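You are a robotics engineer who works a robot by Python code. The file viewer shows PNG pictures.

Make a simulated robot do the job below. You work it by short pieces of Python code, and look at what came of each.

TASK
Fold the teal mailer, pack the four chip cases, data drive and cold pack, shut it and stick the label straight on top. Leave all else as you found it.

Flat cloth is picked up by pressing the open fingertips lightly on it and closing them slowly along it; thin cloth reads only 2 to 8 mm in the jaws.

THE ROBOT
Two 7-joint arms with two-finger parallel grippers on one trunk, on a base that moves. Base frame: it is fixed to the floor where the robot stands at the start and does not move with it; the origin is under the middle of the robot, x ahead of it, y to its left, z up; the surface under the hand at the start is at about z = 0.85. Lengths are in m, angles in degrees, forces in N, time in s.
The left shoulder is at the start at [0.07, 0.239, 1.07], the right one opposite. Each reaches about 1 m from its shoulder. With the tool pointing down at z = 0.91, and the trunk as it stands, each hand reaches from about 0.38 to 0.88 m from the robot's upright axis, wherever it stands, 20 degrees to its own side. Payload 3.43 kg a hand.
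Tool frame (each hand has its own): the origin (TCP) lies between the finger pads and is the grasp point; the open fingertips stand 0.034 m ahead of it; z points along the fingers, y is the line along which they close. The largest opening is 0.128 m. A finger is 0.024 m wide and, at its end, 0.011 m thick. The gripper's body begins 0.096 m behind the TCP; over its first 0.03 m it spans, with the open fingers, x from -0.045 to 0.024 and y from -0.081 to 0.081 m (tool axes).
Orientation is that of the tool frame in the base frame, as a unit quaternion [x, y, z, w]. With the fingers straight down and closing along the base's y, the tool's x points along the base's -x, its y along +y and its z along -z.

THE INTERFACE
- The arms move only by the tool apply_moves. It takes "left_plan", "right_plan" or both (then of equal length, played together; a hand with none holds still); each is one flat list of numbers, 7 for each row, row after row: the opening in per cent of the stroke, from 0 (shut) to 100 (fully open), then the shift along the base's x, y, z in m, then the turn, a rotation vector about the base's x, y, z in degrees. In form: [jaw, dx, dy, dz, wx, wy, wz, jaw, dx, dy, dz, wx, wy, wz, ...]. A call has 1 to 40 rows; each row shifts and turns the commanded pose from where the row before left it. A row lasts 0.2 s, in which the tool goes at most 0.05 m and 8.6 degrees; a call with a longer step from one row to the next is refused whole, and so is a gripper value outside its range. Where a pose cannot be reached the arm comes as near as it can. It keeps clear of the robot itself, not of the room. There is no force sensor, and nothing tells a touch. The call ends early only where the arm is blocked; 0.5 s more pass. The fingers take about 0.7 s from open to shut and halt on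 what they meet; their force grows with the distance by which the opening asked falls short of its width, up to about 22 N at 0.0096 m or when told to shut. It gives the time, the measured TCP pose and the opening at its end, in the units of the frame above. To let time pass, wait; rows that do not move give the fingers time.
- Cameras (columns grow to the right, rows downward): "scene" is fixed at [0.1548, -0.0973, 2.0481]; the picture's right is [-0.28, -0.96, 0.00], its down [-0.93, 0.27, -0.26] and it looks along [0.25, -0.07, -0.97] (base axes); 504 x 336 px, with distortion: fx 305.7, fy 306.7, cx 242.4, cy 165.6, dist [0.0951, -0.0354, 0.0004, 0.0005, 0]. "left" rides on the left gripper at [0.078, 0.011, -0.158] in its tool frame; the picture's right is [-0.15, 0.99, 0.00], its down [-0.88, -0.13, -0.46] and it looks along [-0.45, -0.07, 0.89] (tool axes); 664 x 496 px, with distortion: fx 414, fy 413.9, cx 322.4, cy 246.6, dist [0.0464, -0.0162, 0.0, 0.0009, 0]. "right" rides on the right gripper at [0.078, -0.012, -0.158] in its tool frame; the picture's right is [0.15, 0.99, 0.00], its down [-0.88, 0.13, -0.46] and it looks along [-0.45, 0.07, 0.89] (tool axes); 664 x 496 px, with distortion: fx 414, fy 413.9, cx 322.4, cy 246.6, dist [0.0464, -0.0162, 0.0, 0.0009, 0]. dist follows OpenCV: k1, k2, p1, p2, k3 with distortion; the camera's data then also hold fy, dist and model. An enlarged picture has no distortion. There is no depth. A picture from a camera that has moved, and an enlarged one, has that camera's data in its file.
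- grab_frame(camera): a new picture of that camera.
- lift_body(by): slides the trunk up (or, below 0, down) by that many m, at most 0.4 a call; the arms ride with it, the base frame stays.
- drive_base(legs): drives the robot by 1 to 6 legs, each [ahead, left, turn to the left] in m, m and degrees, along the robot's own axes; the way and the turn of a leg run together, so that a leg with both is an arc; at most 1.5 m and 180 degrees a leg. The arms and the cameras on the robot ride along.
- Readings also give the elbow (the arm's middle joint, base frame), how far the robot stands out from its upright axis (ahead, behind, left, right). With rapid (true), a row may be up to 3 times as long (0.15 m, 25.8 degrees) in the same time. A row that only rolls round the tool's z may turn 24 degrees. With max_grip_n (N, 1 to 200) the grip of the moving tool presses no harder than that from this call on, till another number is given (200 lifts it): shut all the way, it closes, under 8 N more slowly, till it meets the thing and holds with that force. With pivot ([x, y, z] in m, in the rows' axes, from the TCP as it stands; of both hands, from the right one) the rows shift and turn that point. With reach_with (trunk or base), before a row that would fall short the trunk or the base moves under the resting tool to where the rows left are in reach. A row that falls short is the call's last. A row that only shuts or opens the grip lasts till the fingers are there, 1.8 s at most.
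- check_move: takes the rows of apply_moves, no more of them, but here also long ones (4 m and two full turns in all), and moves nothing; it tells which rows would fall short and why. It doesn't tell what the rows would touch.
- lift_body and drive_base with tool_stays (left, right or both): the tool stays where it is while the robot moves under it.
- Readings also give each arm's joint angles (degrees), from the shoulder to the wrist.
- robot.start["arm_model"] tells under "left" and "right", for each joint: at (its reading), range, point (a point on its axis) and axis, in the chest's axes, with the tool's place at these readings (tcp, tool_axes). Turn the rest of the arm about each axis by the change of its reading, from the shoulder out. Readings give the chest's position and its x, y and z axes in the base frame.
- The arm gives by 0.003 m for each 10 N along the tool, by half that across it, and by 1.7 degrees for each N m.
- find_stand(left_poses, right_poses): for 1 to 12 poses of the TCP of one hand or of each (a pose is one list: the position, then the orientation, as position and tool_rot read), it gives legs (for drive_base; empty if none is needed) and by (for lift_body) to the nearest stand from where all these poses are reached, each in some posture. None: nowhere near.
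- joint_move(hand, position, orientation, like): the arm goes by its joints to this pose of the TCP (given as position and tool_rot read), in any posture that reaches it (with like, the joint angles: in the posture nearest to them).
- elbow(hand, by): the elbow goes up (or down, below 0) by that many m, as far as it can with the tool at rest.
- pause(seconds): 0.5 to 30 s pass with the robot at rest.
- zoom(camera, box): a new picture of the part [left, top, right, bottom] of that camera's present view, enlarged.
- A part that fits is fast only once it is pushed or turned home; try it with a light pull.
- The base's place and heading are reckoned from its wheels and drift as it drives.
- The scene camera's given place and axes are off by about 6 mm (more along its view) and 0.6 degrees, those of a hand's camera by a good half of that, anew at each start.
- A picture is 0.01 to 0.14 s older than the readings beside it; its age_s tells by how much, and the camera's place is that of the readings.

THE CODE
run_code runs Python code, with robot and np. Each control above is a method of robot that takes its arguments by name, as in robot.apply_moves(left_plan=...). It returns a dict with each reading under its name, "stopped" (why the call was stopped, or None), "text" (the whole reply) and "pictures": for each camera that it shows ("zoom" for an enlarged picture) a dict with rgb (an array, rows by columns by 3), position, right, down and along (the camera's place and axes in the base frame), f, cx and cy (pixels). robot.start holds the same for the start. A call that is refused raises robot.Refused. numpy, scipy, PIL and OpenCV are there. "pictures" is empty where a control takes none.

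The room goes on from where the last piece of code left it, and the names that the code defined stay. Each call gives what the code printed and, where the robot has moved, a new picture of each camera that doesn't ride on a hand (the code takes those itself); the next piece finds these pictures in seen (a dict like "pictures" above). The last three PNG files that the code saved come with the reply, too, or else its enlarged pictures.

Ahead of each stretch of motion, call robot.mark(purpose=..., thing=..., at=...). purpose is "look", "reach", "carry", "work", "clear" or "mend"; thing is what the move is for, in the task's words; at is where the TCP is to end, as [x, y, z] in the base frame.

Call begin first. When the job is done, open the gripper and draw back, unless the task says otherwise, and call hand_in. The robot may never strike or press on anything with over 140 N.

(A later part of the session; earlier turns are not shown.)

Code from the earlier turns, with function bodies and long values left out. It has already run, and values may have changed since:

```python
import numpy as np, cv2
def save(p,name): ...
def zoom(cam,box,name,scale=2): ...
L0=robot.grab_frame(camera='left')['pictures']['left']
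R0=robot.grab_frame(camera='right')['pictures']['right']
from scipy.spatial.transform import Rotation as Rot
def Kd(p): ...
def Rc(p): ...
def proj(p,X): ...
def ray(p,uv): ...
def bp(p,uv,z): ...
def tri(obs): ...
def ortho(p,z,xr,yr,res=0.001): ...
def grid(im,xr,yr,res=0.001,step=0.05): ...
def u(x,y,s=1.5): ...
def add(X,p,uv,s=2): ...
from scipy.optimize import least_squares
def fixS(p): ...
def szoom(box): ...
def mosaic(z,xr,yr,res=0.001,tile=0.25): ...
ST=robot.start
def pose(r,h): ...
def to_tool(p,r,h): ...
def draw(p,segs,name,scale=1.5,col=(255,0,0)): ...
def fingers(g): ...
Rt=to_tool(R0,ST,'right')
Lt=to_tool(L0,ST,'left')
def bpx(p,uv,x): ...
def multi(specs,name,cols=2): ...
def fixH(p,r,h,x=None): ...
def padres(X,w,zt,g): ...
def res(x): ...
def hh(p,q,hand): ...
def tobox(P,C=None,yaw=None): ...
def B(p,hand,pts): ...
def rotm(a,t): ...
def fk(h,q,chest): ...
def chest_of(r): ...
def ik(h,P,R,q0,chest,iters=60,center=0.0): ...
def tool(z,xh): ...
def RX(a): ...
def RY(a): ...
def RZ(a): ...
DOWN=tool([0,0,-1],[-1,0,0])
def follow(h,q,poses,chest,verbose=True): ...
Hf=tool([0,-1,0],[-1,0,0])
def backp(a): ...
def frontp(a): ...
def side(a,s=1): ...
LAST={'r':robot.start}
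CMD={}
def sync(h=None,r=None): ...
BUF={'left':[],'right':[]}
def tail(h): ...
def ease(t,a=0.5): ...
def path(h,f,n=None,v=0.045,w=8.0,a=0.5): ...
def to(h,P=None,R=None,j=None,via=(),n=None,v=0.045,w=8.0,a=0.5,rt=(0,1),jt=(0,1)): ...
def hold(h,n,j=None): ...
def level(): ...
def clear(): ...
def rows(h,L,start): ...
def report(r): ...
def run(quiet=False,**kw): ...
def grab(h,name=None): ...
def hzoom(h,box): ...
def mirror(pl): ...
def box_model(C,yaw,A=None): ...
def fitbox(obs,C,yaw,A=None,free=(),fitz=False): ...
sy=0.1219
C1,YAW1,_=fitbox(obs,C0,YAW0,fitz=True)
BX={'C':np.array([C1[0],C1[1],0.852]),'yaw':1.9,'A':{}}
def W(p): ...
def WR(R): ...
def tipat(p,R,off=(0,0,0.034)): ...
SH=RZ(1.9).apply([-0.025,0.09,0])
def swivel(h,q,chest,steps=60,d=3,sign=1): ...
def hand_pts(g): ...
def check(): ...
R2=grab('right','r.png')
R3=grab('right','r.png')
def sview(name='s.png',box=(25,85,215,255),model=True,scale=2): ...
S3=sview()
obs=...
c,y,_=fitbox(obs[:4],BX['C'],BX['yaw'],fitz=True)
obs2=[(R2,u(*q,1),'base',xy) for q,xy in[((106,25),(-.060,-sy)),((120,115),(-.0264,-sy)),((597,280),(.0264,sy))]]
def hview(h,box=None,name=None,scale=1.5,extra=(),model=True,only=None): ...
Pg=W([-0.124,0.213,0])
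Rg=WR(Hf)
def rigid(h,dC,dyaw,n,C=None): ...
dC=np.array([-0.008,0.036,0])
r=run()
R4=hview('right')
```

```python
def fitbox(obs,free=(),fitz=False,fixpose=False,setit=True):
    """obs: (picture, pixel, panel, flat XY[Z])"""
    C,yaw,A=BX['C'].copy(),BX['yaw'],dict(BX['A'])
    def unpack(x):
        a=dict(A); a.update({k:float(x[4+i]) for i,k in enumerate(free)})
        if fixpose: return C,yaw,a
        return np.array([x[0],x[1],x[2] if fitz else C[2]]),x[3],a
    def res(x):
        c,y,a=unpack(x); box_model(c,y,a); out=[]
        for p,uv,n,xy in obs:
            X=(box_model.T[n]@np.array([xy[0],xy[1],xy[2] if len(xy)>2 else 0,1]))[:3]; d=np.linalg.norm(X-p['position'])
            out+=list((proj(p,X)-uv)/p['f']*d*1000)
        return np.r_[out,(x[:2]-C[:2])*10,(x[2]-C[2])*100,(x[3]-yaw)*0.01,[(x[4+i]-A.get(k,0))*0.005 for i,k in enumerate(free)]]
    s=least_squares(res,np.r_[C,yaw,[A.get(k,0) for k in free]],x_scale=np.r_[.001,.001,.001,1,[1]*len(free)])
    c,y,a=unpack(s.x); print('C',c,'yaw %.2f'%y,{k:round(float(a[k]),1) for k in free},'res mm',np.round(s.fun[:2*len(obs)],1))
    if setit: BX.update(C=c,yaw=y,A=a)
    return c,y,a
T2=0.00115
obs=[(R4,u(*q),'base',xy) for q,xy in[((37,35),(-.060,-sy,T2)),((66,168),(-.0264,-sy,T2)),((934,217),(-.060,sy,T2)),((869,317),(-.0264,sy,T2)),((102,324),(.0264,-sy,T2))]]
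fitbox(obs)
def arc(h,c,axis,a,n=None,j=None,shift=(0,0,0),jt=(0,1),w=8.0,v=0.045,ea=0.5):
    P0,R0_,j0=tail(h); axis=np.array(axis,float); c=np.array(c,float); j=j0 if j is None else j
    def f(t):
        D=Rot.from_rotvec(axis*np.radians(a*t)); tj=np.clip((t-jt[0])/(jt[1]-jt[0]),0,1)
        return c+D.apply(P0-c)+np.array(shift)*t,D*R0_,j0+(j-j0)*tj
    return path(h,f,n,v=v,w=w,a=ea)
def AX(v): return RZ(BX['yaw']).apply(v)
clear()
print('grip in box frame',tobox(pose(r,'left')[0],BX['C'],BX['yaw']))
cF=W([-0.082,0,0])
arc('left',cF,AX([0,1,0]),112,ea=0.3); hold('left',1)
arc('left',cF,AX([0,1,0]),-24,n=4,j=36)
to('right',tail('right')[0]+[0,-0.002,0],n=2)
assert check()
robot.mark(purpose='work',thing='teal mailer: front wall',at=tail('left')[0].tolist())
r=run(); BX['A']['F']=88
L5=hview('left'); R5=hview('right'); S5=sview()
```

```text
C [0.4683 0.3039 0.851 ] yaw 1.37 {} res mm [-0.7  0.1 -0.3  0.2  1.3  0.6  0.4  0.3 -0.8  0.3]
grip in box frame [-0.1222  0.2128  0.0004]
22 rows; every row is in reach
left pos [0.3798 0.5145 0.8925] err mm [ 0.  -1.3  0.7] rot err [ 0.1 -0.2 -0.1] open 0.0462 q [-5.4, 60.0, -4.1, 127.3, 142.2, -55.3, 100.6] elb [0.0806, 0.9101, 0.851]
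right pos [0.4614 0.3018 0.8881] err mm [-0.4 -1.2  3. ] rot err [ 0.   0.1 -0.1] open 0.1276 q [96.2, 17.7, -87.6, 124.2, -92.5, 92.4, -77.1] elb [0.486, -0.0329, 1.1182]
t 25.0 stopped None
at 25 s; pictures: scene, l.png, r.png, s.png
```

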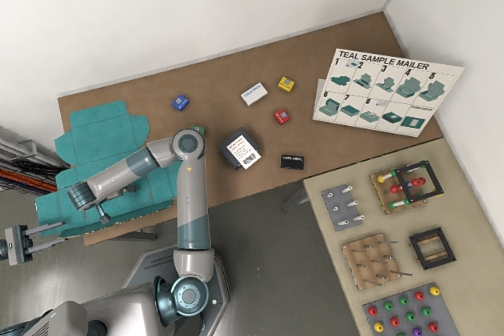

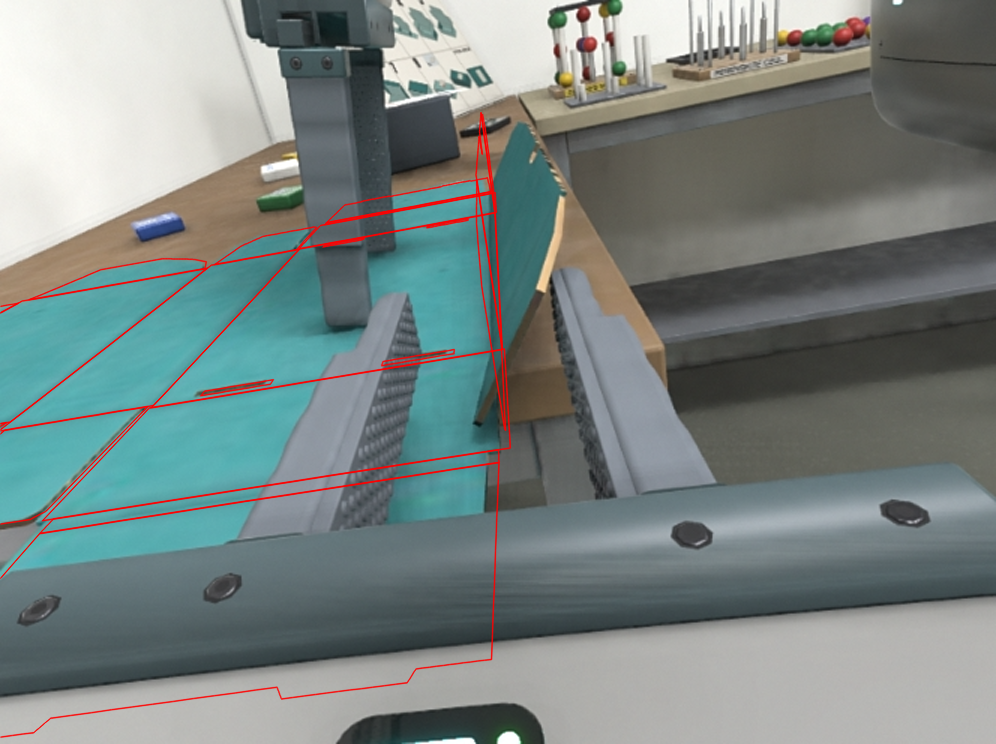

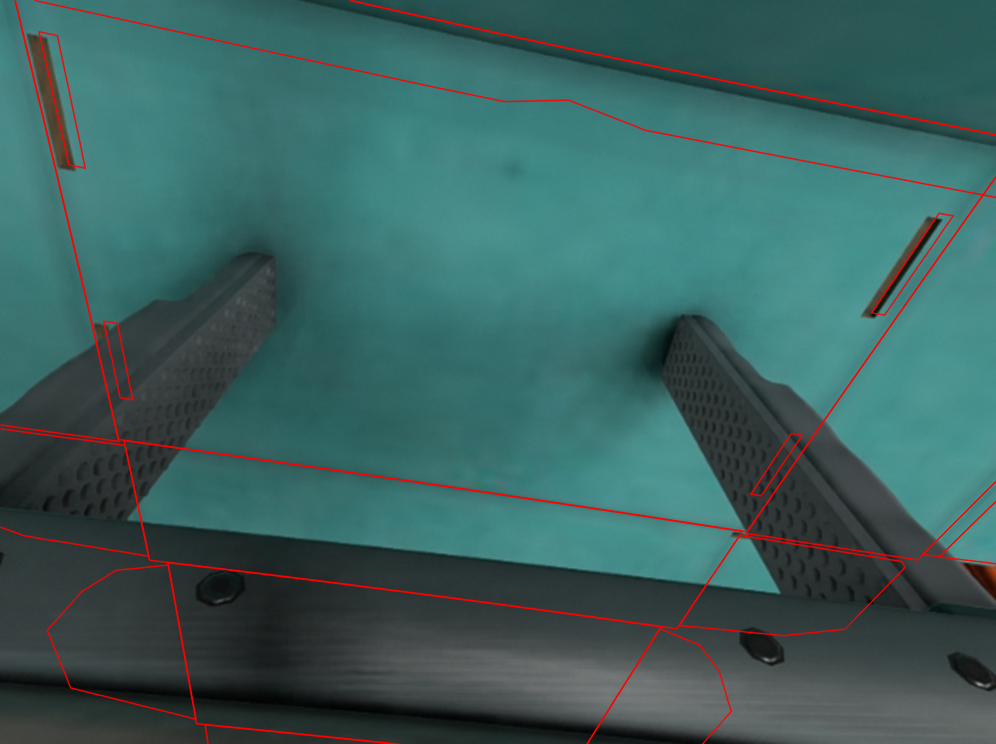

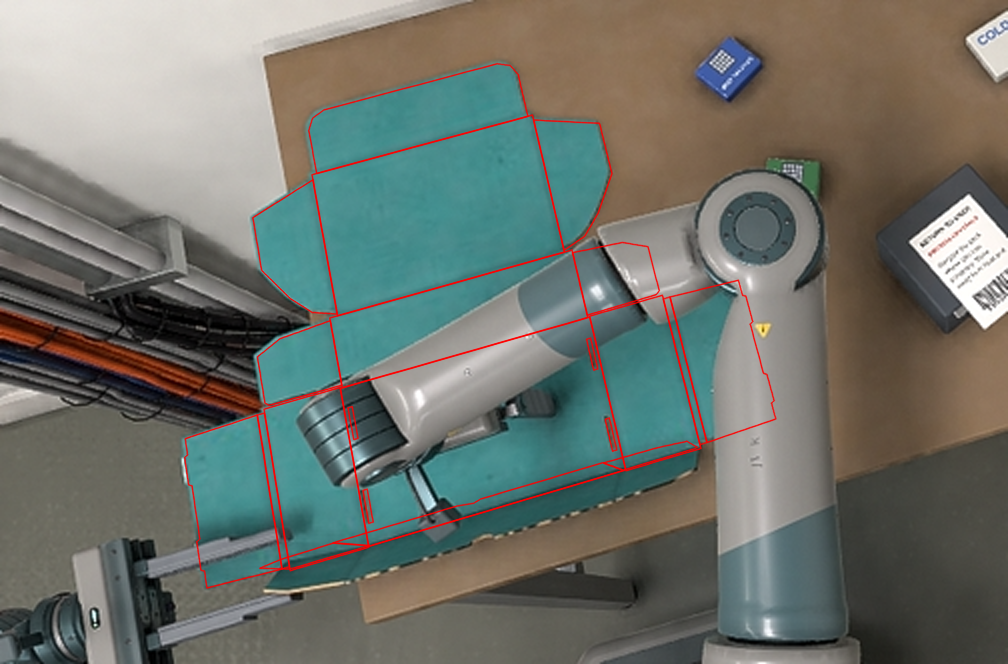

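```python
obs=[(R5,u(*q),'base',xy) for q,xy in[((37,35),(-.060,-sy,T2)),((66,168),(-.0264,-sy,T2)),((934,217),(-.060,sy,T2)),((869,317),(-.0264,sy,T2)),((102,324),(.0264,-sy,T2))]]
obs+=[(L5,u(*q),n,xy) for q,n,xy in[((562,196),'F',(-.157,.126)),((541,291),'FL',(-.151,.1777)),((478,424),'FL',(-.089,.2025)),((522,124),'FR',(-.151,-.1777)),((197,395),'base',(.060,sy,T2)),((272,385),'base',(.0264,sy,T2))]]
fitbox(obs,free=('F','FL','FR'))
L5z=hview('left',[250,50,450,320],only=['F','FL','FR','base'])
```

```text
C [0.4708 0.3025 0.851 ] yaw 0.29 {'F': 57.4, 'FL': 4.2, 'FR': 2.5} res mm [  2.2  -0.2   1.7  -0.3   0.8   5.1  -0.4   4.   -0.   -0.4   0.8  -2.8   6.2 -18.4   0.8   0.4   2.2  -5.1  -1.7  -2.7  -5.   -3. ]
at 25 s; pictures: l.png
```

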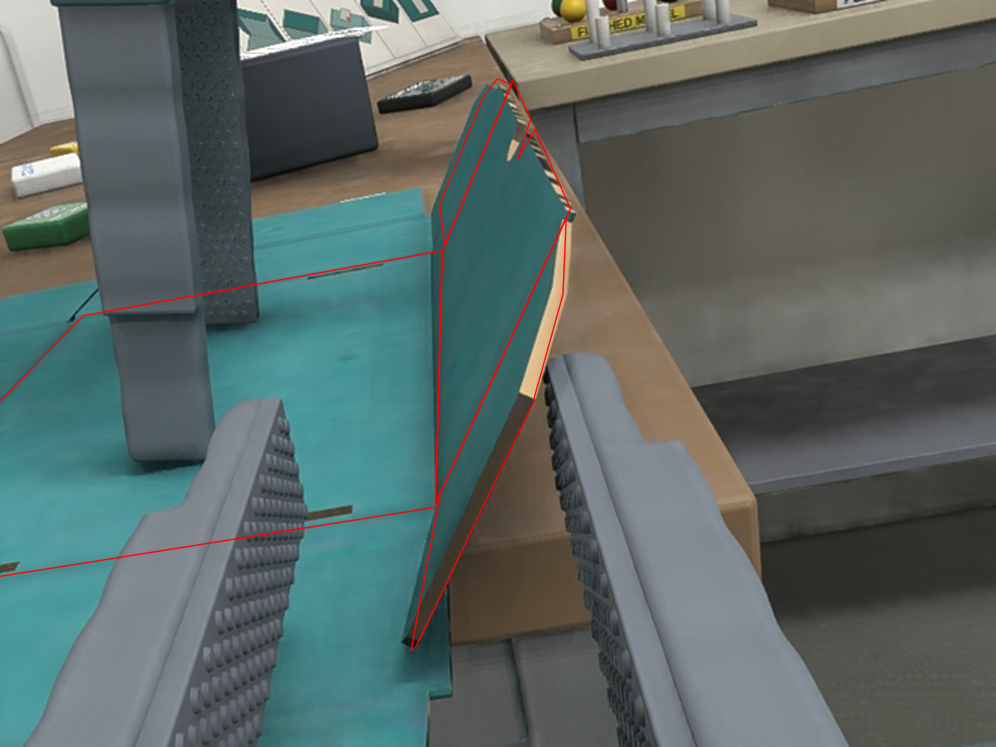

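```python
obs[6]=(L5,u(541,291),'FL',(-.1387,.2025))
obs+=[(L5z,u(*q),n,xy) for q,n,xy in[((572,213),'F',(-.157,.126)),((527,395),'FL',(-.1387,.2025)),((408,645),'FL',(-.089,.2025)),((560,287),'FL',(-.151,.1777))]]
fitbox(obs,free=('F','FL','FR'))
def hand_lines(h,r=None,g=None):
    r=r or LAST['r']; P,R=pose(r,h); g=r[h+'_opening'] if g is None else g
    return [((P+R.apply(s[0] if isinstance(s,tuple) else s)),(255,255,0)) for s in fingers(g)]
L5z=hview('left',[320,150,420,250],only=['F','FL','FR','base'],extra=hand_lines('left'))
P,R=pose(r,'left'); box_model(BX['C'],BX['yaw'],BX['A']); Ti=np.linalg.inv(box_model.T['FL'])
for s in(1,-1):
    for x in(-.012,.012):
        for z in(0.034,0.015): print((Ti@np.r_[P+R.apply([x,s*0.0231,z]),1])[:3])
```

```text
C [0.4703 0.3022 0.851 ] yaw 0.85 {'F': 58.0, 'FL': 6.2, 'FR': 0.5} res mm [ 1.2  0.6  1.1  0.5  1.1  3.   0.1  2.2  0.1  0.3  1.7 -3.8  0.  -1.1  0.7 -1.5  1.9 -4.5 -0.1 -2.8 -3.3 -3.3  0.4 -2.   0.2 -0.9  1.3 -1.8  0.2
 -0.6]
[-0.1207  0.1783 -0.0142]
[-0.1209  0.1972 -0.0163]
[-0.1415  0.1794 -0.0023]
[-0.1417  0.1983 -0.0044]
[-0.0977  0.183   0.0256]
[-0.098   0.2019  0.0235]
[-0.1186  0.1841  0.0375]
[-0.1188  0.203   0.0354]
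at 25 s; pictures: l.png
```

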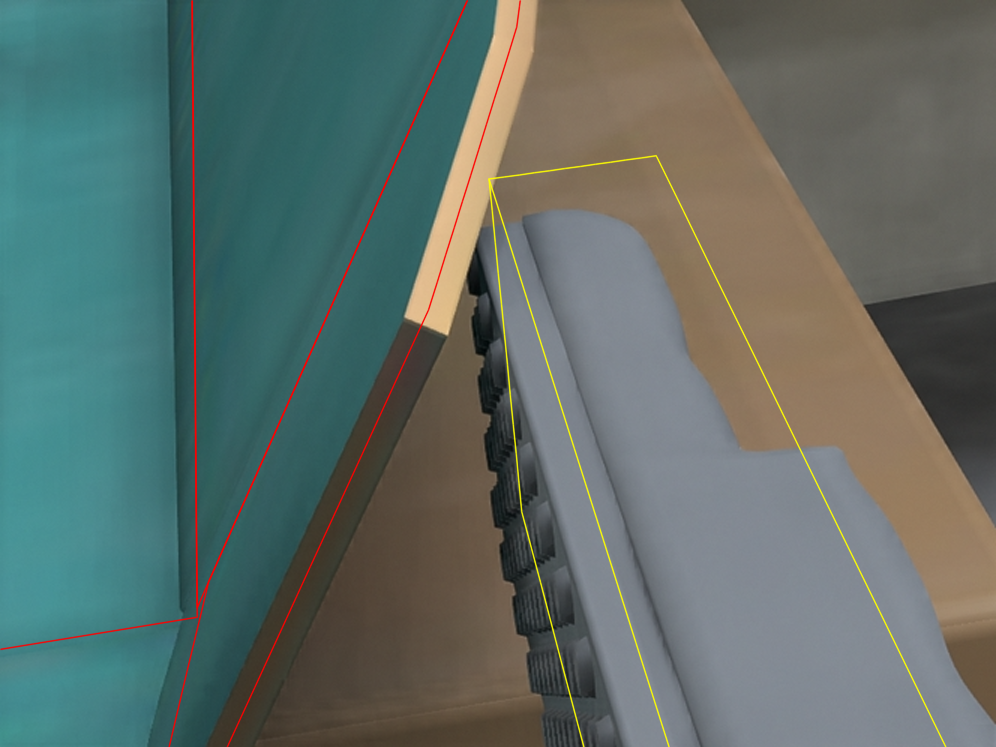

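```python
g=robot.grab_frame(camera='left'); print(g.keys(), g['text'])
p=g['pictures']['left']; q=to_tool(p,LAST['r'],'left'); print(q['position'],q['along'],q['down']); print(Lt['position'],Lt['along'],Lt['down'])
hview('left',None,'l.png',2,extra=hand_lines('left'),model=False)
q=to_tool(robot.grab_frame(camera='right')['pictures']['right'],LAST['r'],'right'); print(q['position'],Rt['position'])
hview('right',None,'r.png',2,extra=hand_lines('right'),model=False)
```

```text
dict_keys(['stopped', 'text', 'taken', 'pictures']) taken
[ 0.0763  0.0113 -0.1601] [-0.4506 -0.0672  0.8902] [-0.881  -0.1276 -0.4556]
[ 0.0787  0.0129 -0.1574] [-0.451  -0.0651  0.8902] [-0.8803 -0.132  -0.4556]
[ 0.0778 -0.0114 -0.1582] [ 0.0774 -0.0116 -0.1576]
at 25 s; pictures: l.png, r.png
```

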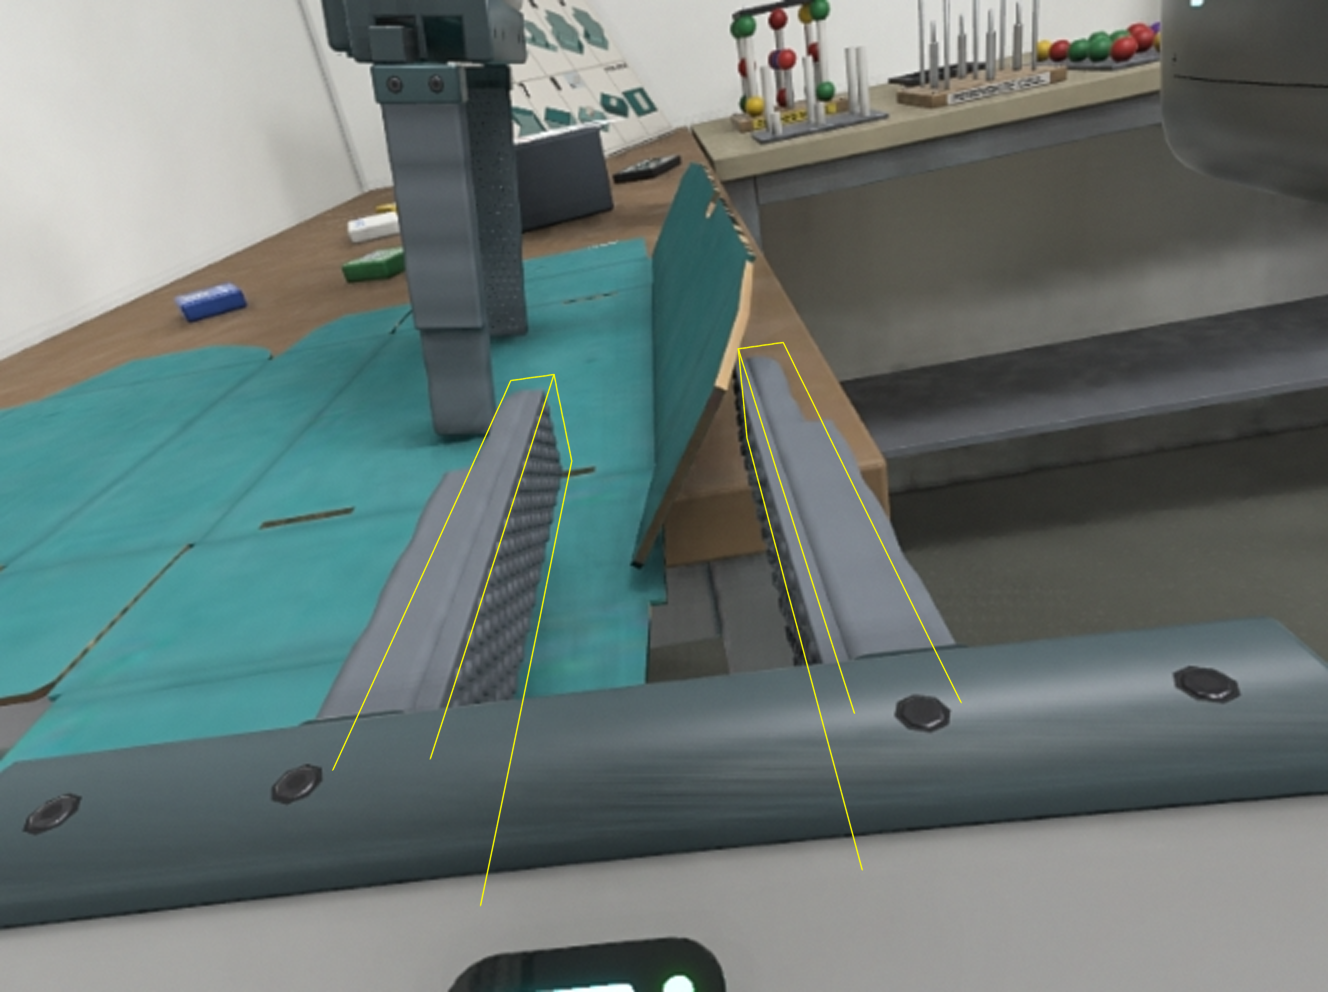

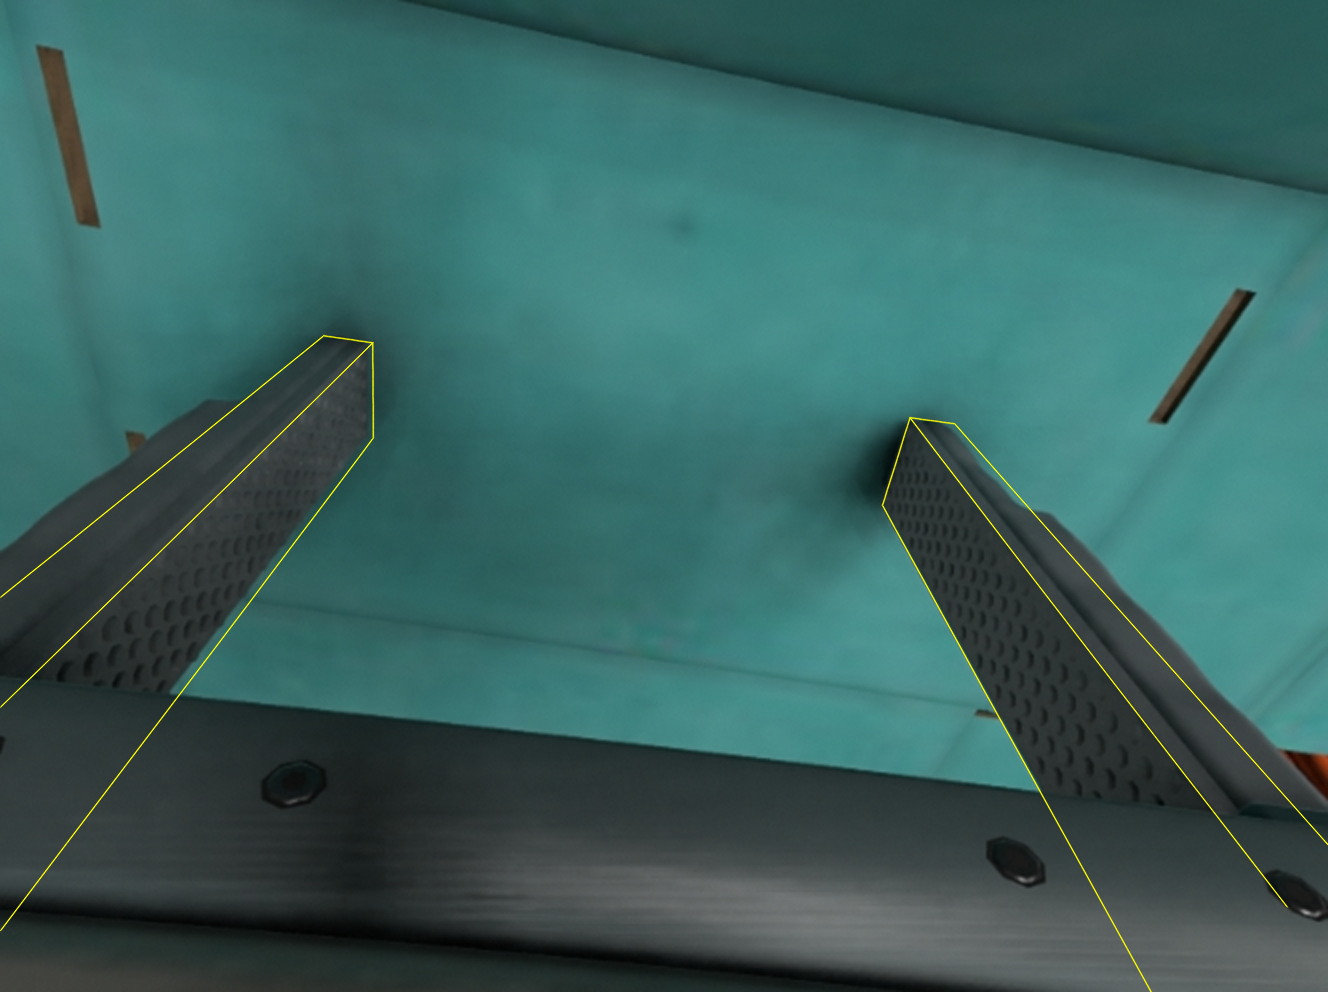

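```python
MOUNT={'left':to_tool(fixH(L0,ST,'left'),ST,'left'),'right':to_tool(fixH(R0,ST,'right'),ST,'right')}
def refit(p,given,h,r=None):
    P,R=pose(r or LAST['r'],h); m=MOUNT[h]
    D=R.as_matrix()@Rc(m).T@Rc(given); q=dict(p)
    for k in('right','down','along'): q[k]=D@np.array(p[k])
    q['position']=P+R.apply(m['position']); return q
def grab(h,name=None):
    g=robot.grab_frame(camera=h)['pictures'][h]; p=refit(g,g,h)
    if name: save(p,name)
    return p
def hzoom(h,box):
    g=robot.grab_frame(camera=h)['pictures'][h]
    return refit(robot.zoom(camera=h,box=[int(b) for b in box])['pictures']['zoom'],g,h)
L5=grab('left'); R5=grab('right')
obs=[(R5,u(*q),'base',xy) for q,xy in[((37,35),(-.060,-sy,T2)),((66,168),(-.0264,-sy,T2)),((934,217),(-.060,sy,T2)),((869,317),(-.0264,sy,T2)),((102,324),(.0264,-sy,T2))]]
obs+=[(L5,u(*q),n,xy) for q,n,xy in[((562,196),'F',(-.157,.126)),((541,291),'FL',(-.1387,.2025)),((478,424),'FL',(-.089,.2025)),((522,124),'FR',(-.151,-.1777)),((197,394),'base',(.060,sy,T2)),((264,383),'base',(.0264,sy,T2))]]
fitbox(obs,free=('F','FL','FR'))
def inbox(P): return tobox(P,BX['C'],BX['yaw'])
P,R=pose(LAST['r'],'right'); print('pin edge',inbox(P+R.apply([[0.012,0.075,0.034],[0.012,-0.075,0.034],[0.012,0.081,-0.02]])))
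HU=tool([0,-1,0],[0,0,1]); print(HU.as_matrix())
Ru=WR(RX(20)*HU); print(Ru.as_matrix())
```

```text
C [0.4696 0.302  0.851 ] yaw 1.44 {'F': 58.4, 'FL': 7.5, 'FR': -3.1} res mm [-1.4  0.  -0.9  0.3  1.3  0.5  0.4  0.3 -1.4  0.5  1.1 -1.5 -0.8  0.6  0.3  0.6  0.  -0.1 -0.9  2.2  0.3  1.7]
pin edge [[-0.0172  0.0747  0.0016]
 [-0.0111 -0.0751  0.0015]
 [-0.0267  0.0803  0.0548]]
[[ 0. -1.  0.]
 [ 0.  0. -1.]
 [ 1.  0.  0.]]
[[ 0.0086 -0.9997  0.0237]
 [-0.3419 -0.0252 -0.9394]
 [ 0.9397 -0.     -0.342 ]]
at 25 s; pictures: none, as the robot has not moved
```

```python
clear()
g=0.046
offL=(-0.012,g/2,0.034)   # lower tip corner of the outer finger's pad
Pa=tipat(W([-0.138,0.108,0.036]),Ru,offL)
P0=tail('left')[0]
to('left',Pa,Ru,via=[P0+AX([-0.045,0,0.003])],n=7,rt=(0.2,1))
Rp2=WR(RX(15)*tool([0,0,-1],[0,-1,0])); print(Rp2.as_matrix())
Pp2=tipat(W([0,-0.248,T2-0.006]),Rp2,(0.012,0,0.034))
P0=tail('right')[0]
to('right',P0+[0,0,0.006],n=1)
to('right',Pp2+[0,0,0.012],Rp2,j=90,via=[P0+[0.01,0,0.06],Pp2+[0,0,0.07]],n=12,rt=(0.1,0.9)); to('right',Pp2,n=3)
ok=check()
if ok:
    robot.mark(purpose='reach',thing='teal mailer: front wall',at=Pa.tolist())
    r=run(); BX['A'].update(F=50,FL=0,FR=0)
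    L6=hview('left'); R6=hview('right'); S6=sview()
```

```text
[[ 0.0243 -0.9997 -0.0065]
 [-0.9656 -0.0252  0.2587]
 [-0.2588 -0.     -0.9659]]
22 rows; left hand would fall short: row 7 (row 7: joint 4 at its end (1 is at the shoulder); short by 0.004 m and 1.0 degrees; the last pose is in reach with the trunk moved by 0.05 m; with reach_with the robot looks for a place from which the rows are in reach)
right hand would fall short: row 14, 15, 16, 17, 18, 20, 22 (row 14: joint 7 at its end (1 is at the shoulder); short by 0.016 m and 6.0 degrees; another posture of the arm reaches the last pose; with reach_with the robot looks for a place from which the rows are in reach)
at 25 s; pictures: scene
```

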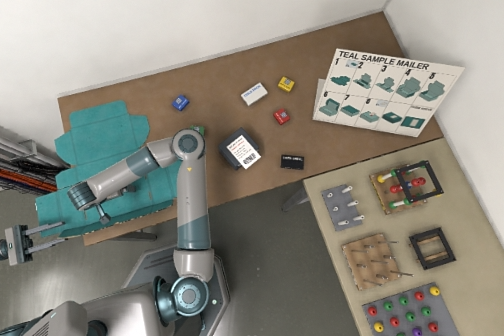

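```python
clear()
Rp2=WR(RX(28)*tool([0,0,-1],[0,1,0])); Pp2=tipat(W([0,-0.252,T2-0.006]),Rp2,(-0.012,0,0.034))
def backe(a): return W(np.array([0.082,0,0])+RY(-a).apply([0.044,0.203,0])),WR(RY(-a)*Hf)
LP=[('pre',Pa,Ru),('f150',tipat(W([-0.03,0.108,0.03]),Ru,offL),Ru),('b0',*backe(0)),('b100',*backe(100)),('earF',W([-0.1,0.21,0.06]),WR(side(40))),('earF2',W([-0.05,0.11,0.06]),WR(side(40))),('earB',W([0.1,0.21,0.06]),WR(side(40))),('lift',W([0,0.3,0]),WR(side(40))),('over',W([0,0.12,0.13]),WR(side(60))),('sq',W([0,0.12,0.06]),WR(DOWN))]
RP=[('pin2',Pp2,Rp2),('earF',W([-0.1,-0.21,0.06]),WR(side(40,-1))),('earF2',W([-0.05,-0.11,0.06]),WR(side(40,-1))),('earB',W([0.1,-0.21,0.06]),WR(side(40,-1))),('lift',W([0,-0.3,0.03]),WR(side(45,-1))),('over',W([0,-0.12,0.13]),WR(side(60,-1))),('sq',W([0,-0.12,0.06]),WR(DOWN))]
for st in[(0.0,0.304,0.14),(-0.07,0.304,0.0),(-0.07,0.304,0.08)]:
    ch=(np.array([st[0],st[1],1.07+st[2]]),np.eye(3)); print(st)
    follow('left',LAST['r']['left_joint angles'],LP,ch)
    follow('right',LAST['r']['right_joint angles'],RP,ch)
```

```text
(0.0, 0.304, 0.14)
pre        err 0.0 [ -0.  54. -21. 133. 104. -52. 122.] elbow [0.1  0.88 0.95]
f150       err 0.0 [ 16.  48. -28. 117. 108. -59. 119.] elbow [0.18 0.85 0.93]
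b0         err 0.0 [ 23.  27. -10.  71. 118. -88.   2.] elbow [0.25 0.73 0.87]
b100       err 0.0 [ 15.  29.  -5.  88. 119. -85. -89.] elbow [0.2  0.75 0.86]
earF       err 0.0 [  4.  62. -16. 135.  96. -65.  45.] elbow [0.11 0.91 1.  ]
earF2      err 0.0 [ 26.  48. -36. 132.  84. -68.  60.] elbow [0.22 0.85 0.95]
earB       err 0.0 [ 40.  51. -40. 102. 103. -72.  34.] elbow [0.27 0.86 1.01]
lift       err 0.0 [ 17.  65. -30. 109. 110. -65.  19.] elbow [0.15 0.92 1.03]
over       err 0.0 [ 64.  49. -62. 129.  89. -78.  77.] elbow [0.35 0.84 1.09]
sq         err 0.0 [ 87.  34. -97. 124.  83. -84.  92.] elbow [0.44 0.76 1.19]
pin2       err 0.0 [ 69.  66. -84. 120. -85.  61. -44.] elbow [ 0.26 -0.32  1.14]
earF       err 0.0 [  42.   76.  -63.  132.  -72.   46. -145.] elbow [ 0.16 -0.35  1.12]
earF2      err 0.0 [  45.   57.  -62.  130.  -89.   52. -124.] elbow [ 0.26 -0.28  1.04]
earB       err 0.0 [  42.   49.  -41.   98.  -76.   75. -149.] elbow [ 0.29 -0.24  1.  ]
lift       err 0.0 [  19.   57.  -19.  109.  -79.   81. -153.] elbow [ 0.17 -0.29  0.99]
over       err 0.0 [  67.   49.  -65.  127.  -89.   76. -108.] elbow [ 0.35 -0.24  1.11]
sq         err 0.0 [ 88.  34. -99. 123. -97.  83. -92.] elbow [ 0.44 -0.15  1.19]
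(-0.07, 0.304, 0.0)
pre        err 0.0 [ 32.  61. -34. 133. 115. -49. 137.] elbow [0.14 0.91 0.9 ]
f150       err 0.0 [ 45.  53. -42. 113. 120. -56. 129.] elbow [0.21 0.87 0.89]
b0         err 0.0 [ 37.  27. -10.  72. 119. -88.  16.] elbow [0.25 0.73 0.78]
b100       err 0.0 [ 31.  29.  -6.  88. 119. -85. -73.] elbow [0.22 0.75 0.77]
earF       err 0.0 [ 38.  63. -26. 130. 110. -73.  56.] elbow [0.15 0.92 0.92]
earF2      err 0.0 [ 54.  49. -43. 125. 100. -71.  67.] elbow [0.25 0.85 0.91]
earB       err 0.0 [ 63.  48. -48.  91. 112. -80.  39.] elbow [0.28 0.84 0.95]
lift       err 0.0 [ 44.  65. -40. 104. 117. -75.  30.] elbow [0.15 0.92 0.95]
over       err 0.0 [ 88.  45. -69. 113. 107. -80.  71.] elbow [0.32 0.82 1.08]
sq         err 0.0 [105.  32. -98. 111. 102. -85.  79.] elbow [0.36 0.74 1.17]
pin2       err 0.0 [ 90.  61. -87. 110. -69.  73. -45.] elbow [ 0.23 -0.3   1.07]
earF       err 0.0 [  63.   71.  -60.  126.  -60.   61. -136.] elbow [ 0.15 -0.33  1.01]
earF2      err 0.0 [  64.   53.  -57.  122.  -73.   63. -120.] elbow [ 0.25 -0.26  0.96]
earB       err 0.0 [  64.   45.  -47.   87.  -69.   83. -144.] elbow [ 0.29 -0.22  0.95]
lift       err 0.0 [  51.   61.  -39.  102.  -67.   85. -146.] elbow [ 0.19 -0.3   0.95]
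over       err 0.0 [  91.   45.  -72.  111.  -71.   79. -114.] elbow [ 0.32 -0.22  1.08]
sq         err 0.0 [ 106.   32. -100.  110.  -77.   85. -105.] elbow [ 0.36 -0.14  1.17]
(-0.07, 0.304, 0.08)
pre        err 0.0 [ 19.  56. -30. 128. 110. -52. 129.] elbow [0.11 0.89 0.92]
f150       err 0.0 [ 32.  48. -35. 109. 113. -60. 123.] elbow [0.18 0.85 0.91]
b0         err 0.0 [ 35.  25. -13.  62. 118. -90.   5.] elbow [0.25 0.72 0.85]
b100       err 0.0 [ 27.  28.  -8.  81. 119. -86. -84.] elbow [0.2  0.74 0.83]
earF       err 0.0 [ 26.  60. -25. 128. 103. -70.  49.] elbow [0.12 0.91 0.96]
earF2      err 0.0 [ 42.  47. -42. 123.  93. -69.  60.] elbow [0.22 0.84 0.94]
earB       err 0.0 [ 54.  47. -46.  90. 107. -77.  33.] elbow [0.26 0.84 0.99]
lift       err 0.0 [ 35.  62. -38. 101. 113. -72.  23.] elbow [0.14 0.91 0.99]
over       err 0.0 [ 77.  46. -67. 116.  98. -78.  70.] elbow [0.31 0.83 1.09]
sq         err 0.0 [ 95.  33. -98. 112.  92. -84.  81.] elbow [0.37 0.75 1.18]
pin2       err 0.0 [ 79.  61. -85. 109. -76.  68. -48.] elbow [ 0.23 -0.29  1.11]
earF       err 0.0 [  50.   70.  -58.  124.  -67.   57. -141.] elbow [ 0.14 -0.33  1.05]
earF2      err 0.0 [  52.   52.  -55.  121.  -80.   62. -126.] elbow [ 0.23 -0.26  0.99]
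earB       err 0.0 [  54.   43.  -43.   86.  -74.   82. -150.] elbow [ 0.28 -0.21  0.98]
lift       err 0.0 [  38.   56.  -31.  100.  -74.   84. -151.] elbow [ 0.17 -0.28  0.97]
over       err 0.0 [  79.   46.  -70.  113.  -79.   77. -115.] elbow [ 0.31 -0.22  1.1 ]
sq         err 0.0 [  96.   32.  -99.  111.  -87.   83. -103.] elbow [ 0.37 -0.14  1.19]
at 25 s; pictures: none, as the robot has not moved
```

```python
robot.mark(purpose='reach',thing='teal mailer: front wall',at=Pa.tolist())
r=robot.lift_body(by=0.14,tool_stays='both'); LAST['r']=r; report(r)
def plan_repin():
    clear()
    P0=tail('left')[0]
    to('left',Pa,Ru,via=[P0+AX([-0.045,0,0.003])],n=7,rt=(0.2,1))
    P0=tail('right')[0]
    to('right',P0+[0,0,0.008],n=1)
    to('right',Pp2+[0,0,0.014],Rp2,j=90,via=[P0+[0.02,0,0.08],Pp2+[0,0,0.09]],n=12,rt=(0.12,0.9)); to('right',Pp2,n=3)
plan_repin(); print(check())
def lowest(h):
    out=[]
    for P,R,j in BUF[h]:
        H=inbox(P+R.apply(hand_pts(j*0.00128))); out.append(np.r_[H[H[:,2].argmin()],H[H[:,2]<0.075][:,0].min() if (H[:,2]<0.075).any() else 0])
    return np.array(out)
print(lowest('right'))
```

```text
left pos [0.3802 0.5148 0.8925] err mm [ 0.4 -1.   0.7] rot err [0.1 0.  0.1] open 0.0462 q [-8.7, 49.7, -11.1, 112.8, 135.4, -64.6, 86.5] elb [0.0558, 0.8694, 0.9246]
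right pos [0.4615 0.3014 0.8881] err mm [-0.3 -1.6  3. ] rot err [ 0.   0.  -0.1] open 0.1277 q [84.1, 17.3, -99.0, 123.2, -110.6, 86.5, -75.8] elb [0.4837, -0.0314, 1.1627]
t 27.8 stopped None
24 rows; every row is in reach
True
[[-0.0164  0.0649  0.0065 -0.0251]
 [-0.0147  0.0641  0.0125 -0.0234]
 [-0.0129  0.0614  0.0195 -0.0216]
 [-0.0111  0.0561  0.0271 -0.0198]
 [-0.0089 -0.0881  0.0333 -0.0126]
 [-0.016  -0.0969  0.0388 -0.0189]
 [-0.0236 -0.1079  0.0439 -0.0257]
 [-0.0315 -0.1209  0.0485 -0.0329]
 [-0.0181 -0.1463  0.0516 -0.0394]
 [-0.0272 -0.164   0.0532 -0.047 ]
 [-0.036  -0.1815  0.0537 -0.0538]
 [-0.0441 -0.1981  0.0532 -0.0597]
 [-0.0513 -0.2128  0.0515 -0.0644]
 [-0.0573 -0.2251  0.0489 -0.0677]
 [-0.062  -0.2346  0.0452 -0.0698]
 [-0.0655 -0.241   0.0407 -0.0706]
 [-0.0677 -0.2443  0.0356 -0.0703]
 [-0.0688 -0.2449  0.0302 -0.0748]
 [ 0.0581 -0.249   0.0227 -0.0749]
 [ 0.0578 -0.2514  0.0155 -0.0748]
 [ 0.0576 -0.252   0.0091 -0.0746]
 [ 0.0576 -0.252   0.005  -0.0746]
 [ 0.0576 -0.252  -0.0007 -0.0756]
 [ 0.0576 -0.252  -0.0049 -0.0756]]
at 28 s; pictures: scene
```

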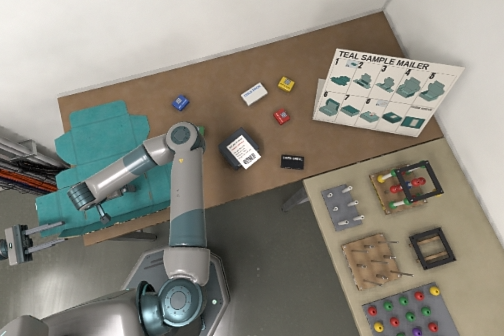

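```python
r=run(); BX['A'].update(F=50,FL=0,FR=0)
L6=hview('left'); R6=hview('right'); S6=sview()
```

```text
left pos [0.3493 0.4328 0.911 ] err mm [-1.9 -2.1  1.1] rot err [-0.2  0.  -0.2] open 0.0462 q [3.1, 57.5, -27.2, 134.0, 104.9, -46.7, 121.9] elb [0.1079, 0.894, 0.9679]
right pos [0.4767 0.0405 0.8886] err mm [ 0.6 -4.2  6.8] rot err [0.1 0.  0.1] open 0.1155 q [70.9, 67.5, -85.4, 120.2, -83.7, 61.2, -44.3] elb [0.254, -0.3187, 1.1484]
t 33.0 stopped None
at 33 s; pictures: scene, l.png, r.png, s.png
```

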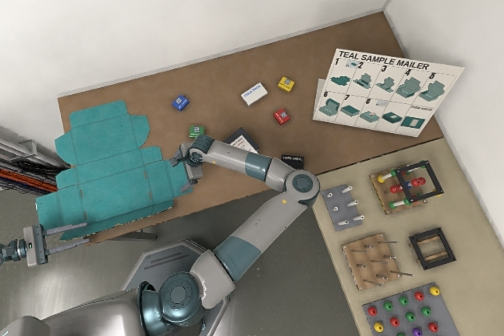

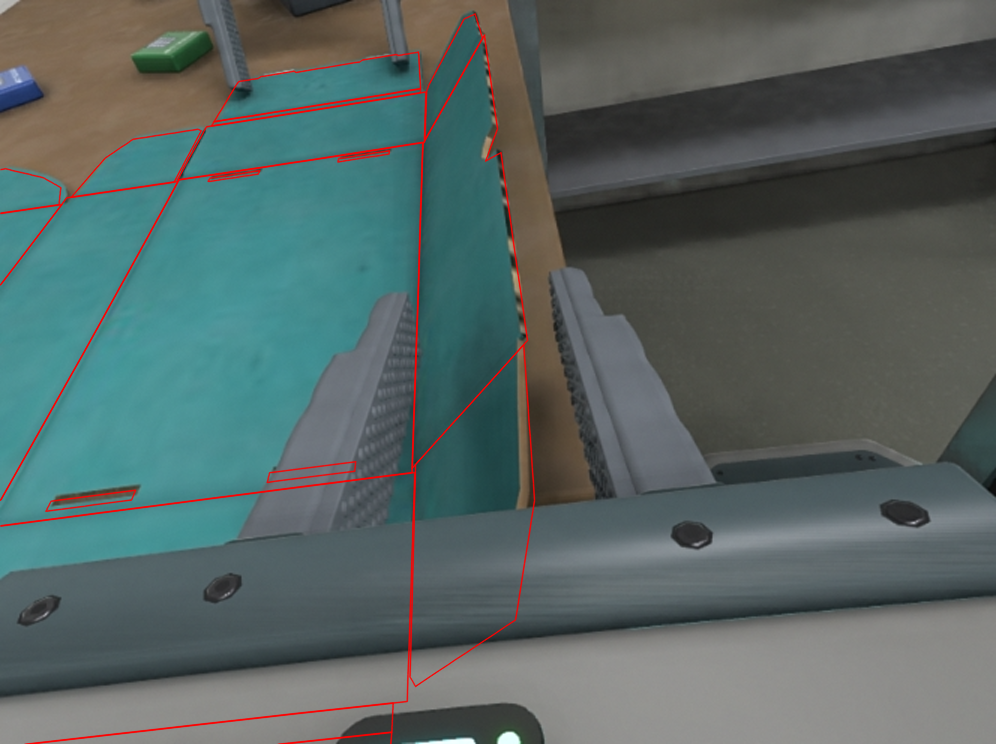

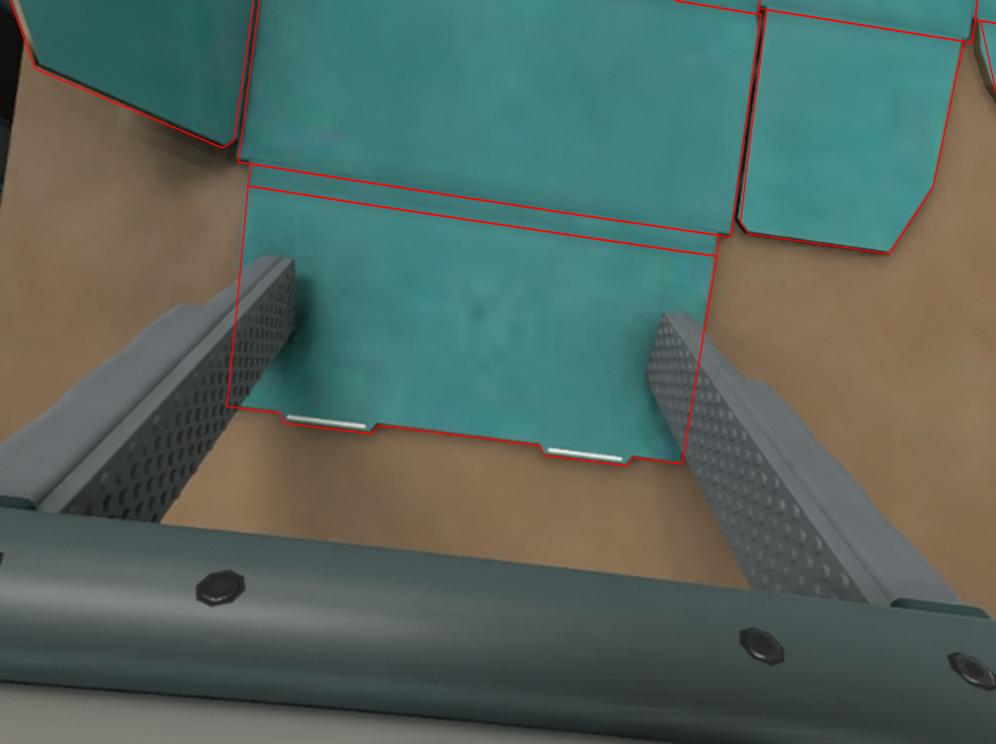

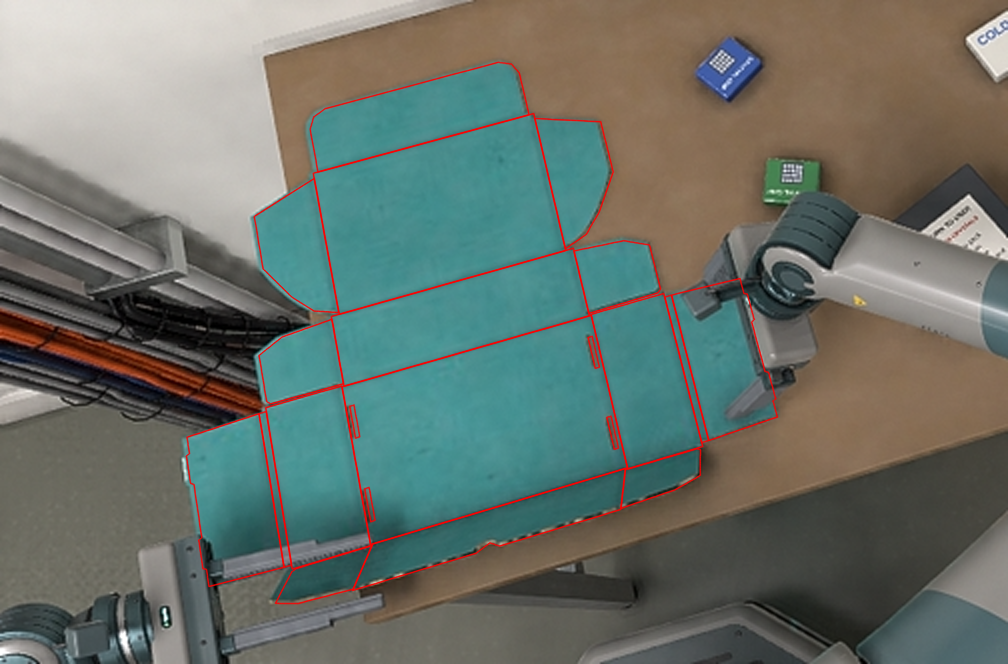

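```python
sync('left'); CMD['left']=(CMD['left'][0],Ru,36.)
CMD['right']=(CMD['right'][0]+np.array([-0.0003,-0.0016,0.003]),CMD['right'][1],CMD['right'][2])
def fpush(th):
    t=np.radians(th)
    if th<=90: X=-0.082-0.075*np.cos(t)-T2; z=0.075*np.sin(t)-0.016
    else: X=-0.082-0.059*np.cos(t)-T2*np.sin(t); z=0.059*np.sin(t)-T2*np.cos(t)
    return tipat(W([X,0.108,z]),Ru,offL)
clear()
to('right',tail('right')[0]+[0,0,-0.002],n=1)
to('left',fpush(50),n=1)
path('left',lambda t:(fpush(50+105*t),Ru,36),n=11,a=0.3); hold('left',2)
path('left',lambda t:(fpush(155-90*t),Ru,36),n=7,a=0.3)
assert check()
robot.mark(purpose='work',thing='teal mailer: front wall',at=tail('left')[0].tolist())
r=run(); BX['A'].update(F=80)
L7=hview('left'); S7=sview()
```

```text
21 rows; every row is in reach
left pos [0.3748 0.4376 0.9265] err mm [0.5 2.1 0.6] rot err [0.1 0.1 0.2] open 0.0462 q [8.2, 57.3, -27.7, 132.0, 106.9, -48.5, 123.7] elb [0.1304, 0.8939, 0.9708]
right pos [0.4769 0.0407 0.8885] err mm [ 1.1 -2.4  5.7] rot err [ 0.1 -0.  -0.3] open 0.1155 q [70.8, 67.5, -85.3, 120.2, -83.7, 60.9, -43.9] elb [0.2569, -0.3194, 1.145]
t 38.2 stopped None
at 38 s; pictures: scene, l.png, s.png
```

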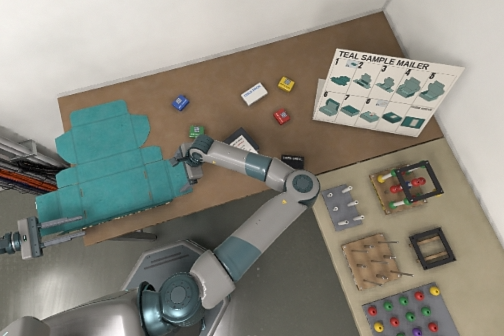

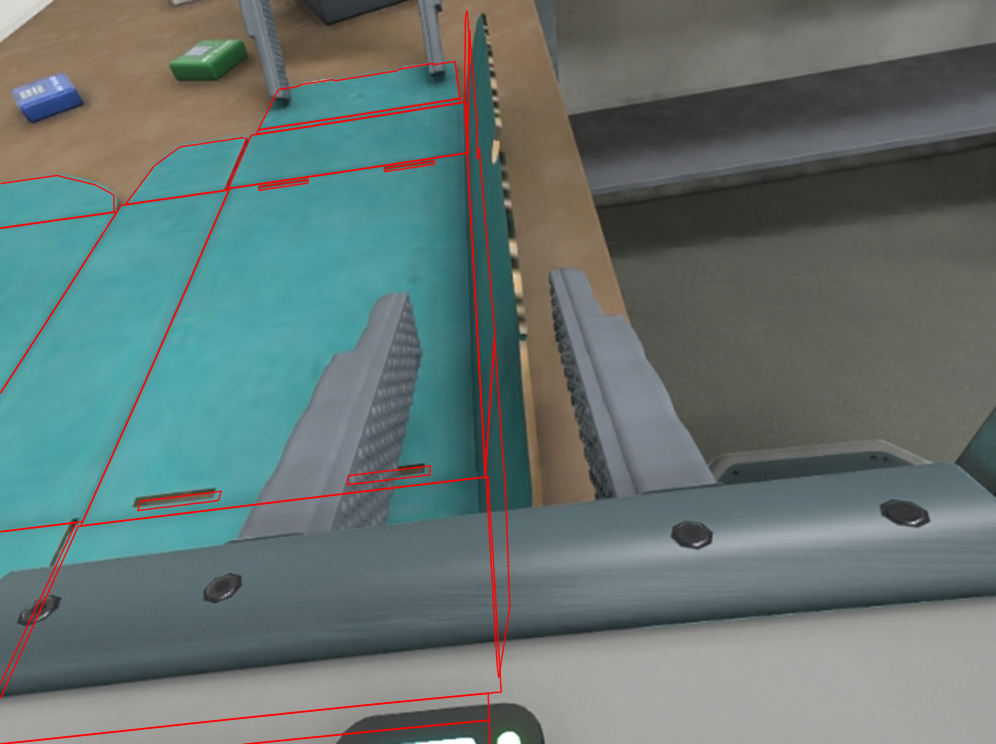

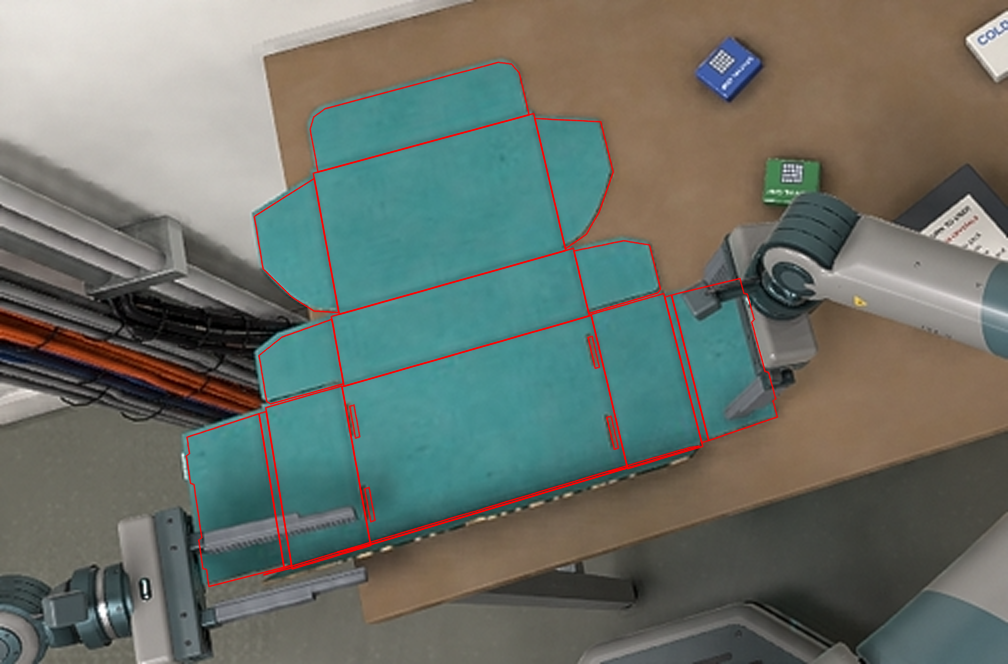

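```python
obs=[(L6,u(*q),n,xy) for q,n,xy in[((523,339),'F',(-.157,.126)),((522,498),'FL',(-.151,.1777)),((474,13),'FR',(-.151,-.1777)),((54,500),'base',(.060,sy,T2)),((139,489),'base',(.0264,sy,T2)),((211,176),'base',(.060,-sy,T2)),((261,169),'base',(.0264,-sy,T2)),((340,157),'base',(-.0264,-sy,T2)),((390,149),'base',(-.060,-sy,T2))]]
fitbox(obs,free=('F','FL','FR'),setit=False)
obs=[(L7,u(*q),n,xy) for q,n,xy in[((524,337),'F',(-.157,.126)),((537,497),'FL',(-.151,.1777)),((482,15),'FR',(-.151,-.1777)),((135,502),'base',(.060,sy,T2)),((214,492),'base',(.0264,sy,T2)),((424,468),'base',(-.060,sy,T2)),((260,186),'base',(.060,-sy,T2)),((308,179),'base',(.0264,-sy,T2)),((385,167),'base',(-.0264,-sy,T2)),((434,160),'base',(-.060,-sy,T2))]]
fitbox(obs,free=('F','FL','FR'))
hview('left',[250,180,420,350],'z1.png',model=False)
hview('right',[60,0,260,150],'z2.png',model=False)
```

```text
C [0.4679 0.301  0.851 ] yaw 1.38 {'F': 52.1, 'FL': 2.5, 'FR': -0.9} res mm [ 0.5 -1.4  0.5 -1.6  0.9 -1.5 -1.4  0.7 -1.2  0.6 -0.2  0.4 -0.1  0.   0.1 -0.1  0.8 -0. ]
C [0.4702 0.3016 0.851 ] yaw 0.88 {'F': 71.6, 'FL': -0.6, 'FR': 0.9} res mm [ 0.  -0.1  0.  -0.7  0.4 -2.2 -0.6  0.2  0.   0.5  0.2  0.5 -0.6 -0.3 -0.1 -0.2 -0.   0.5  0.4  0.3]
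at 38 s; pictures: z1.png, z2.png
```

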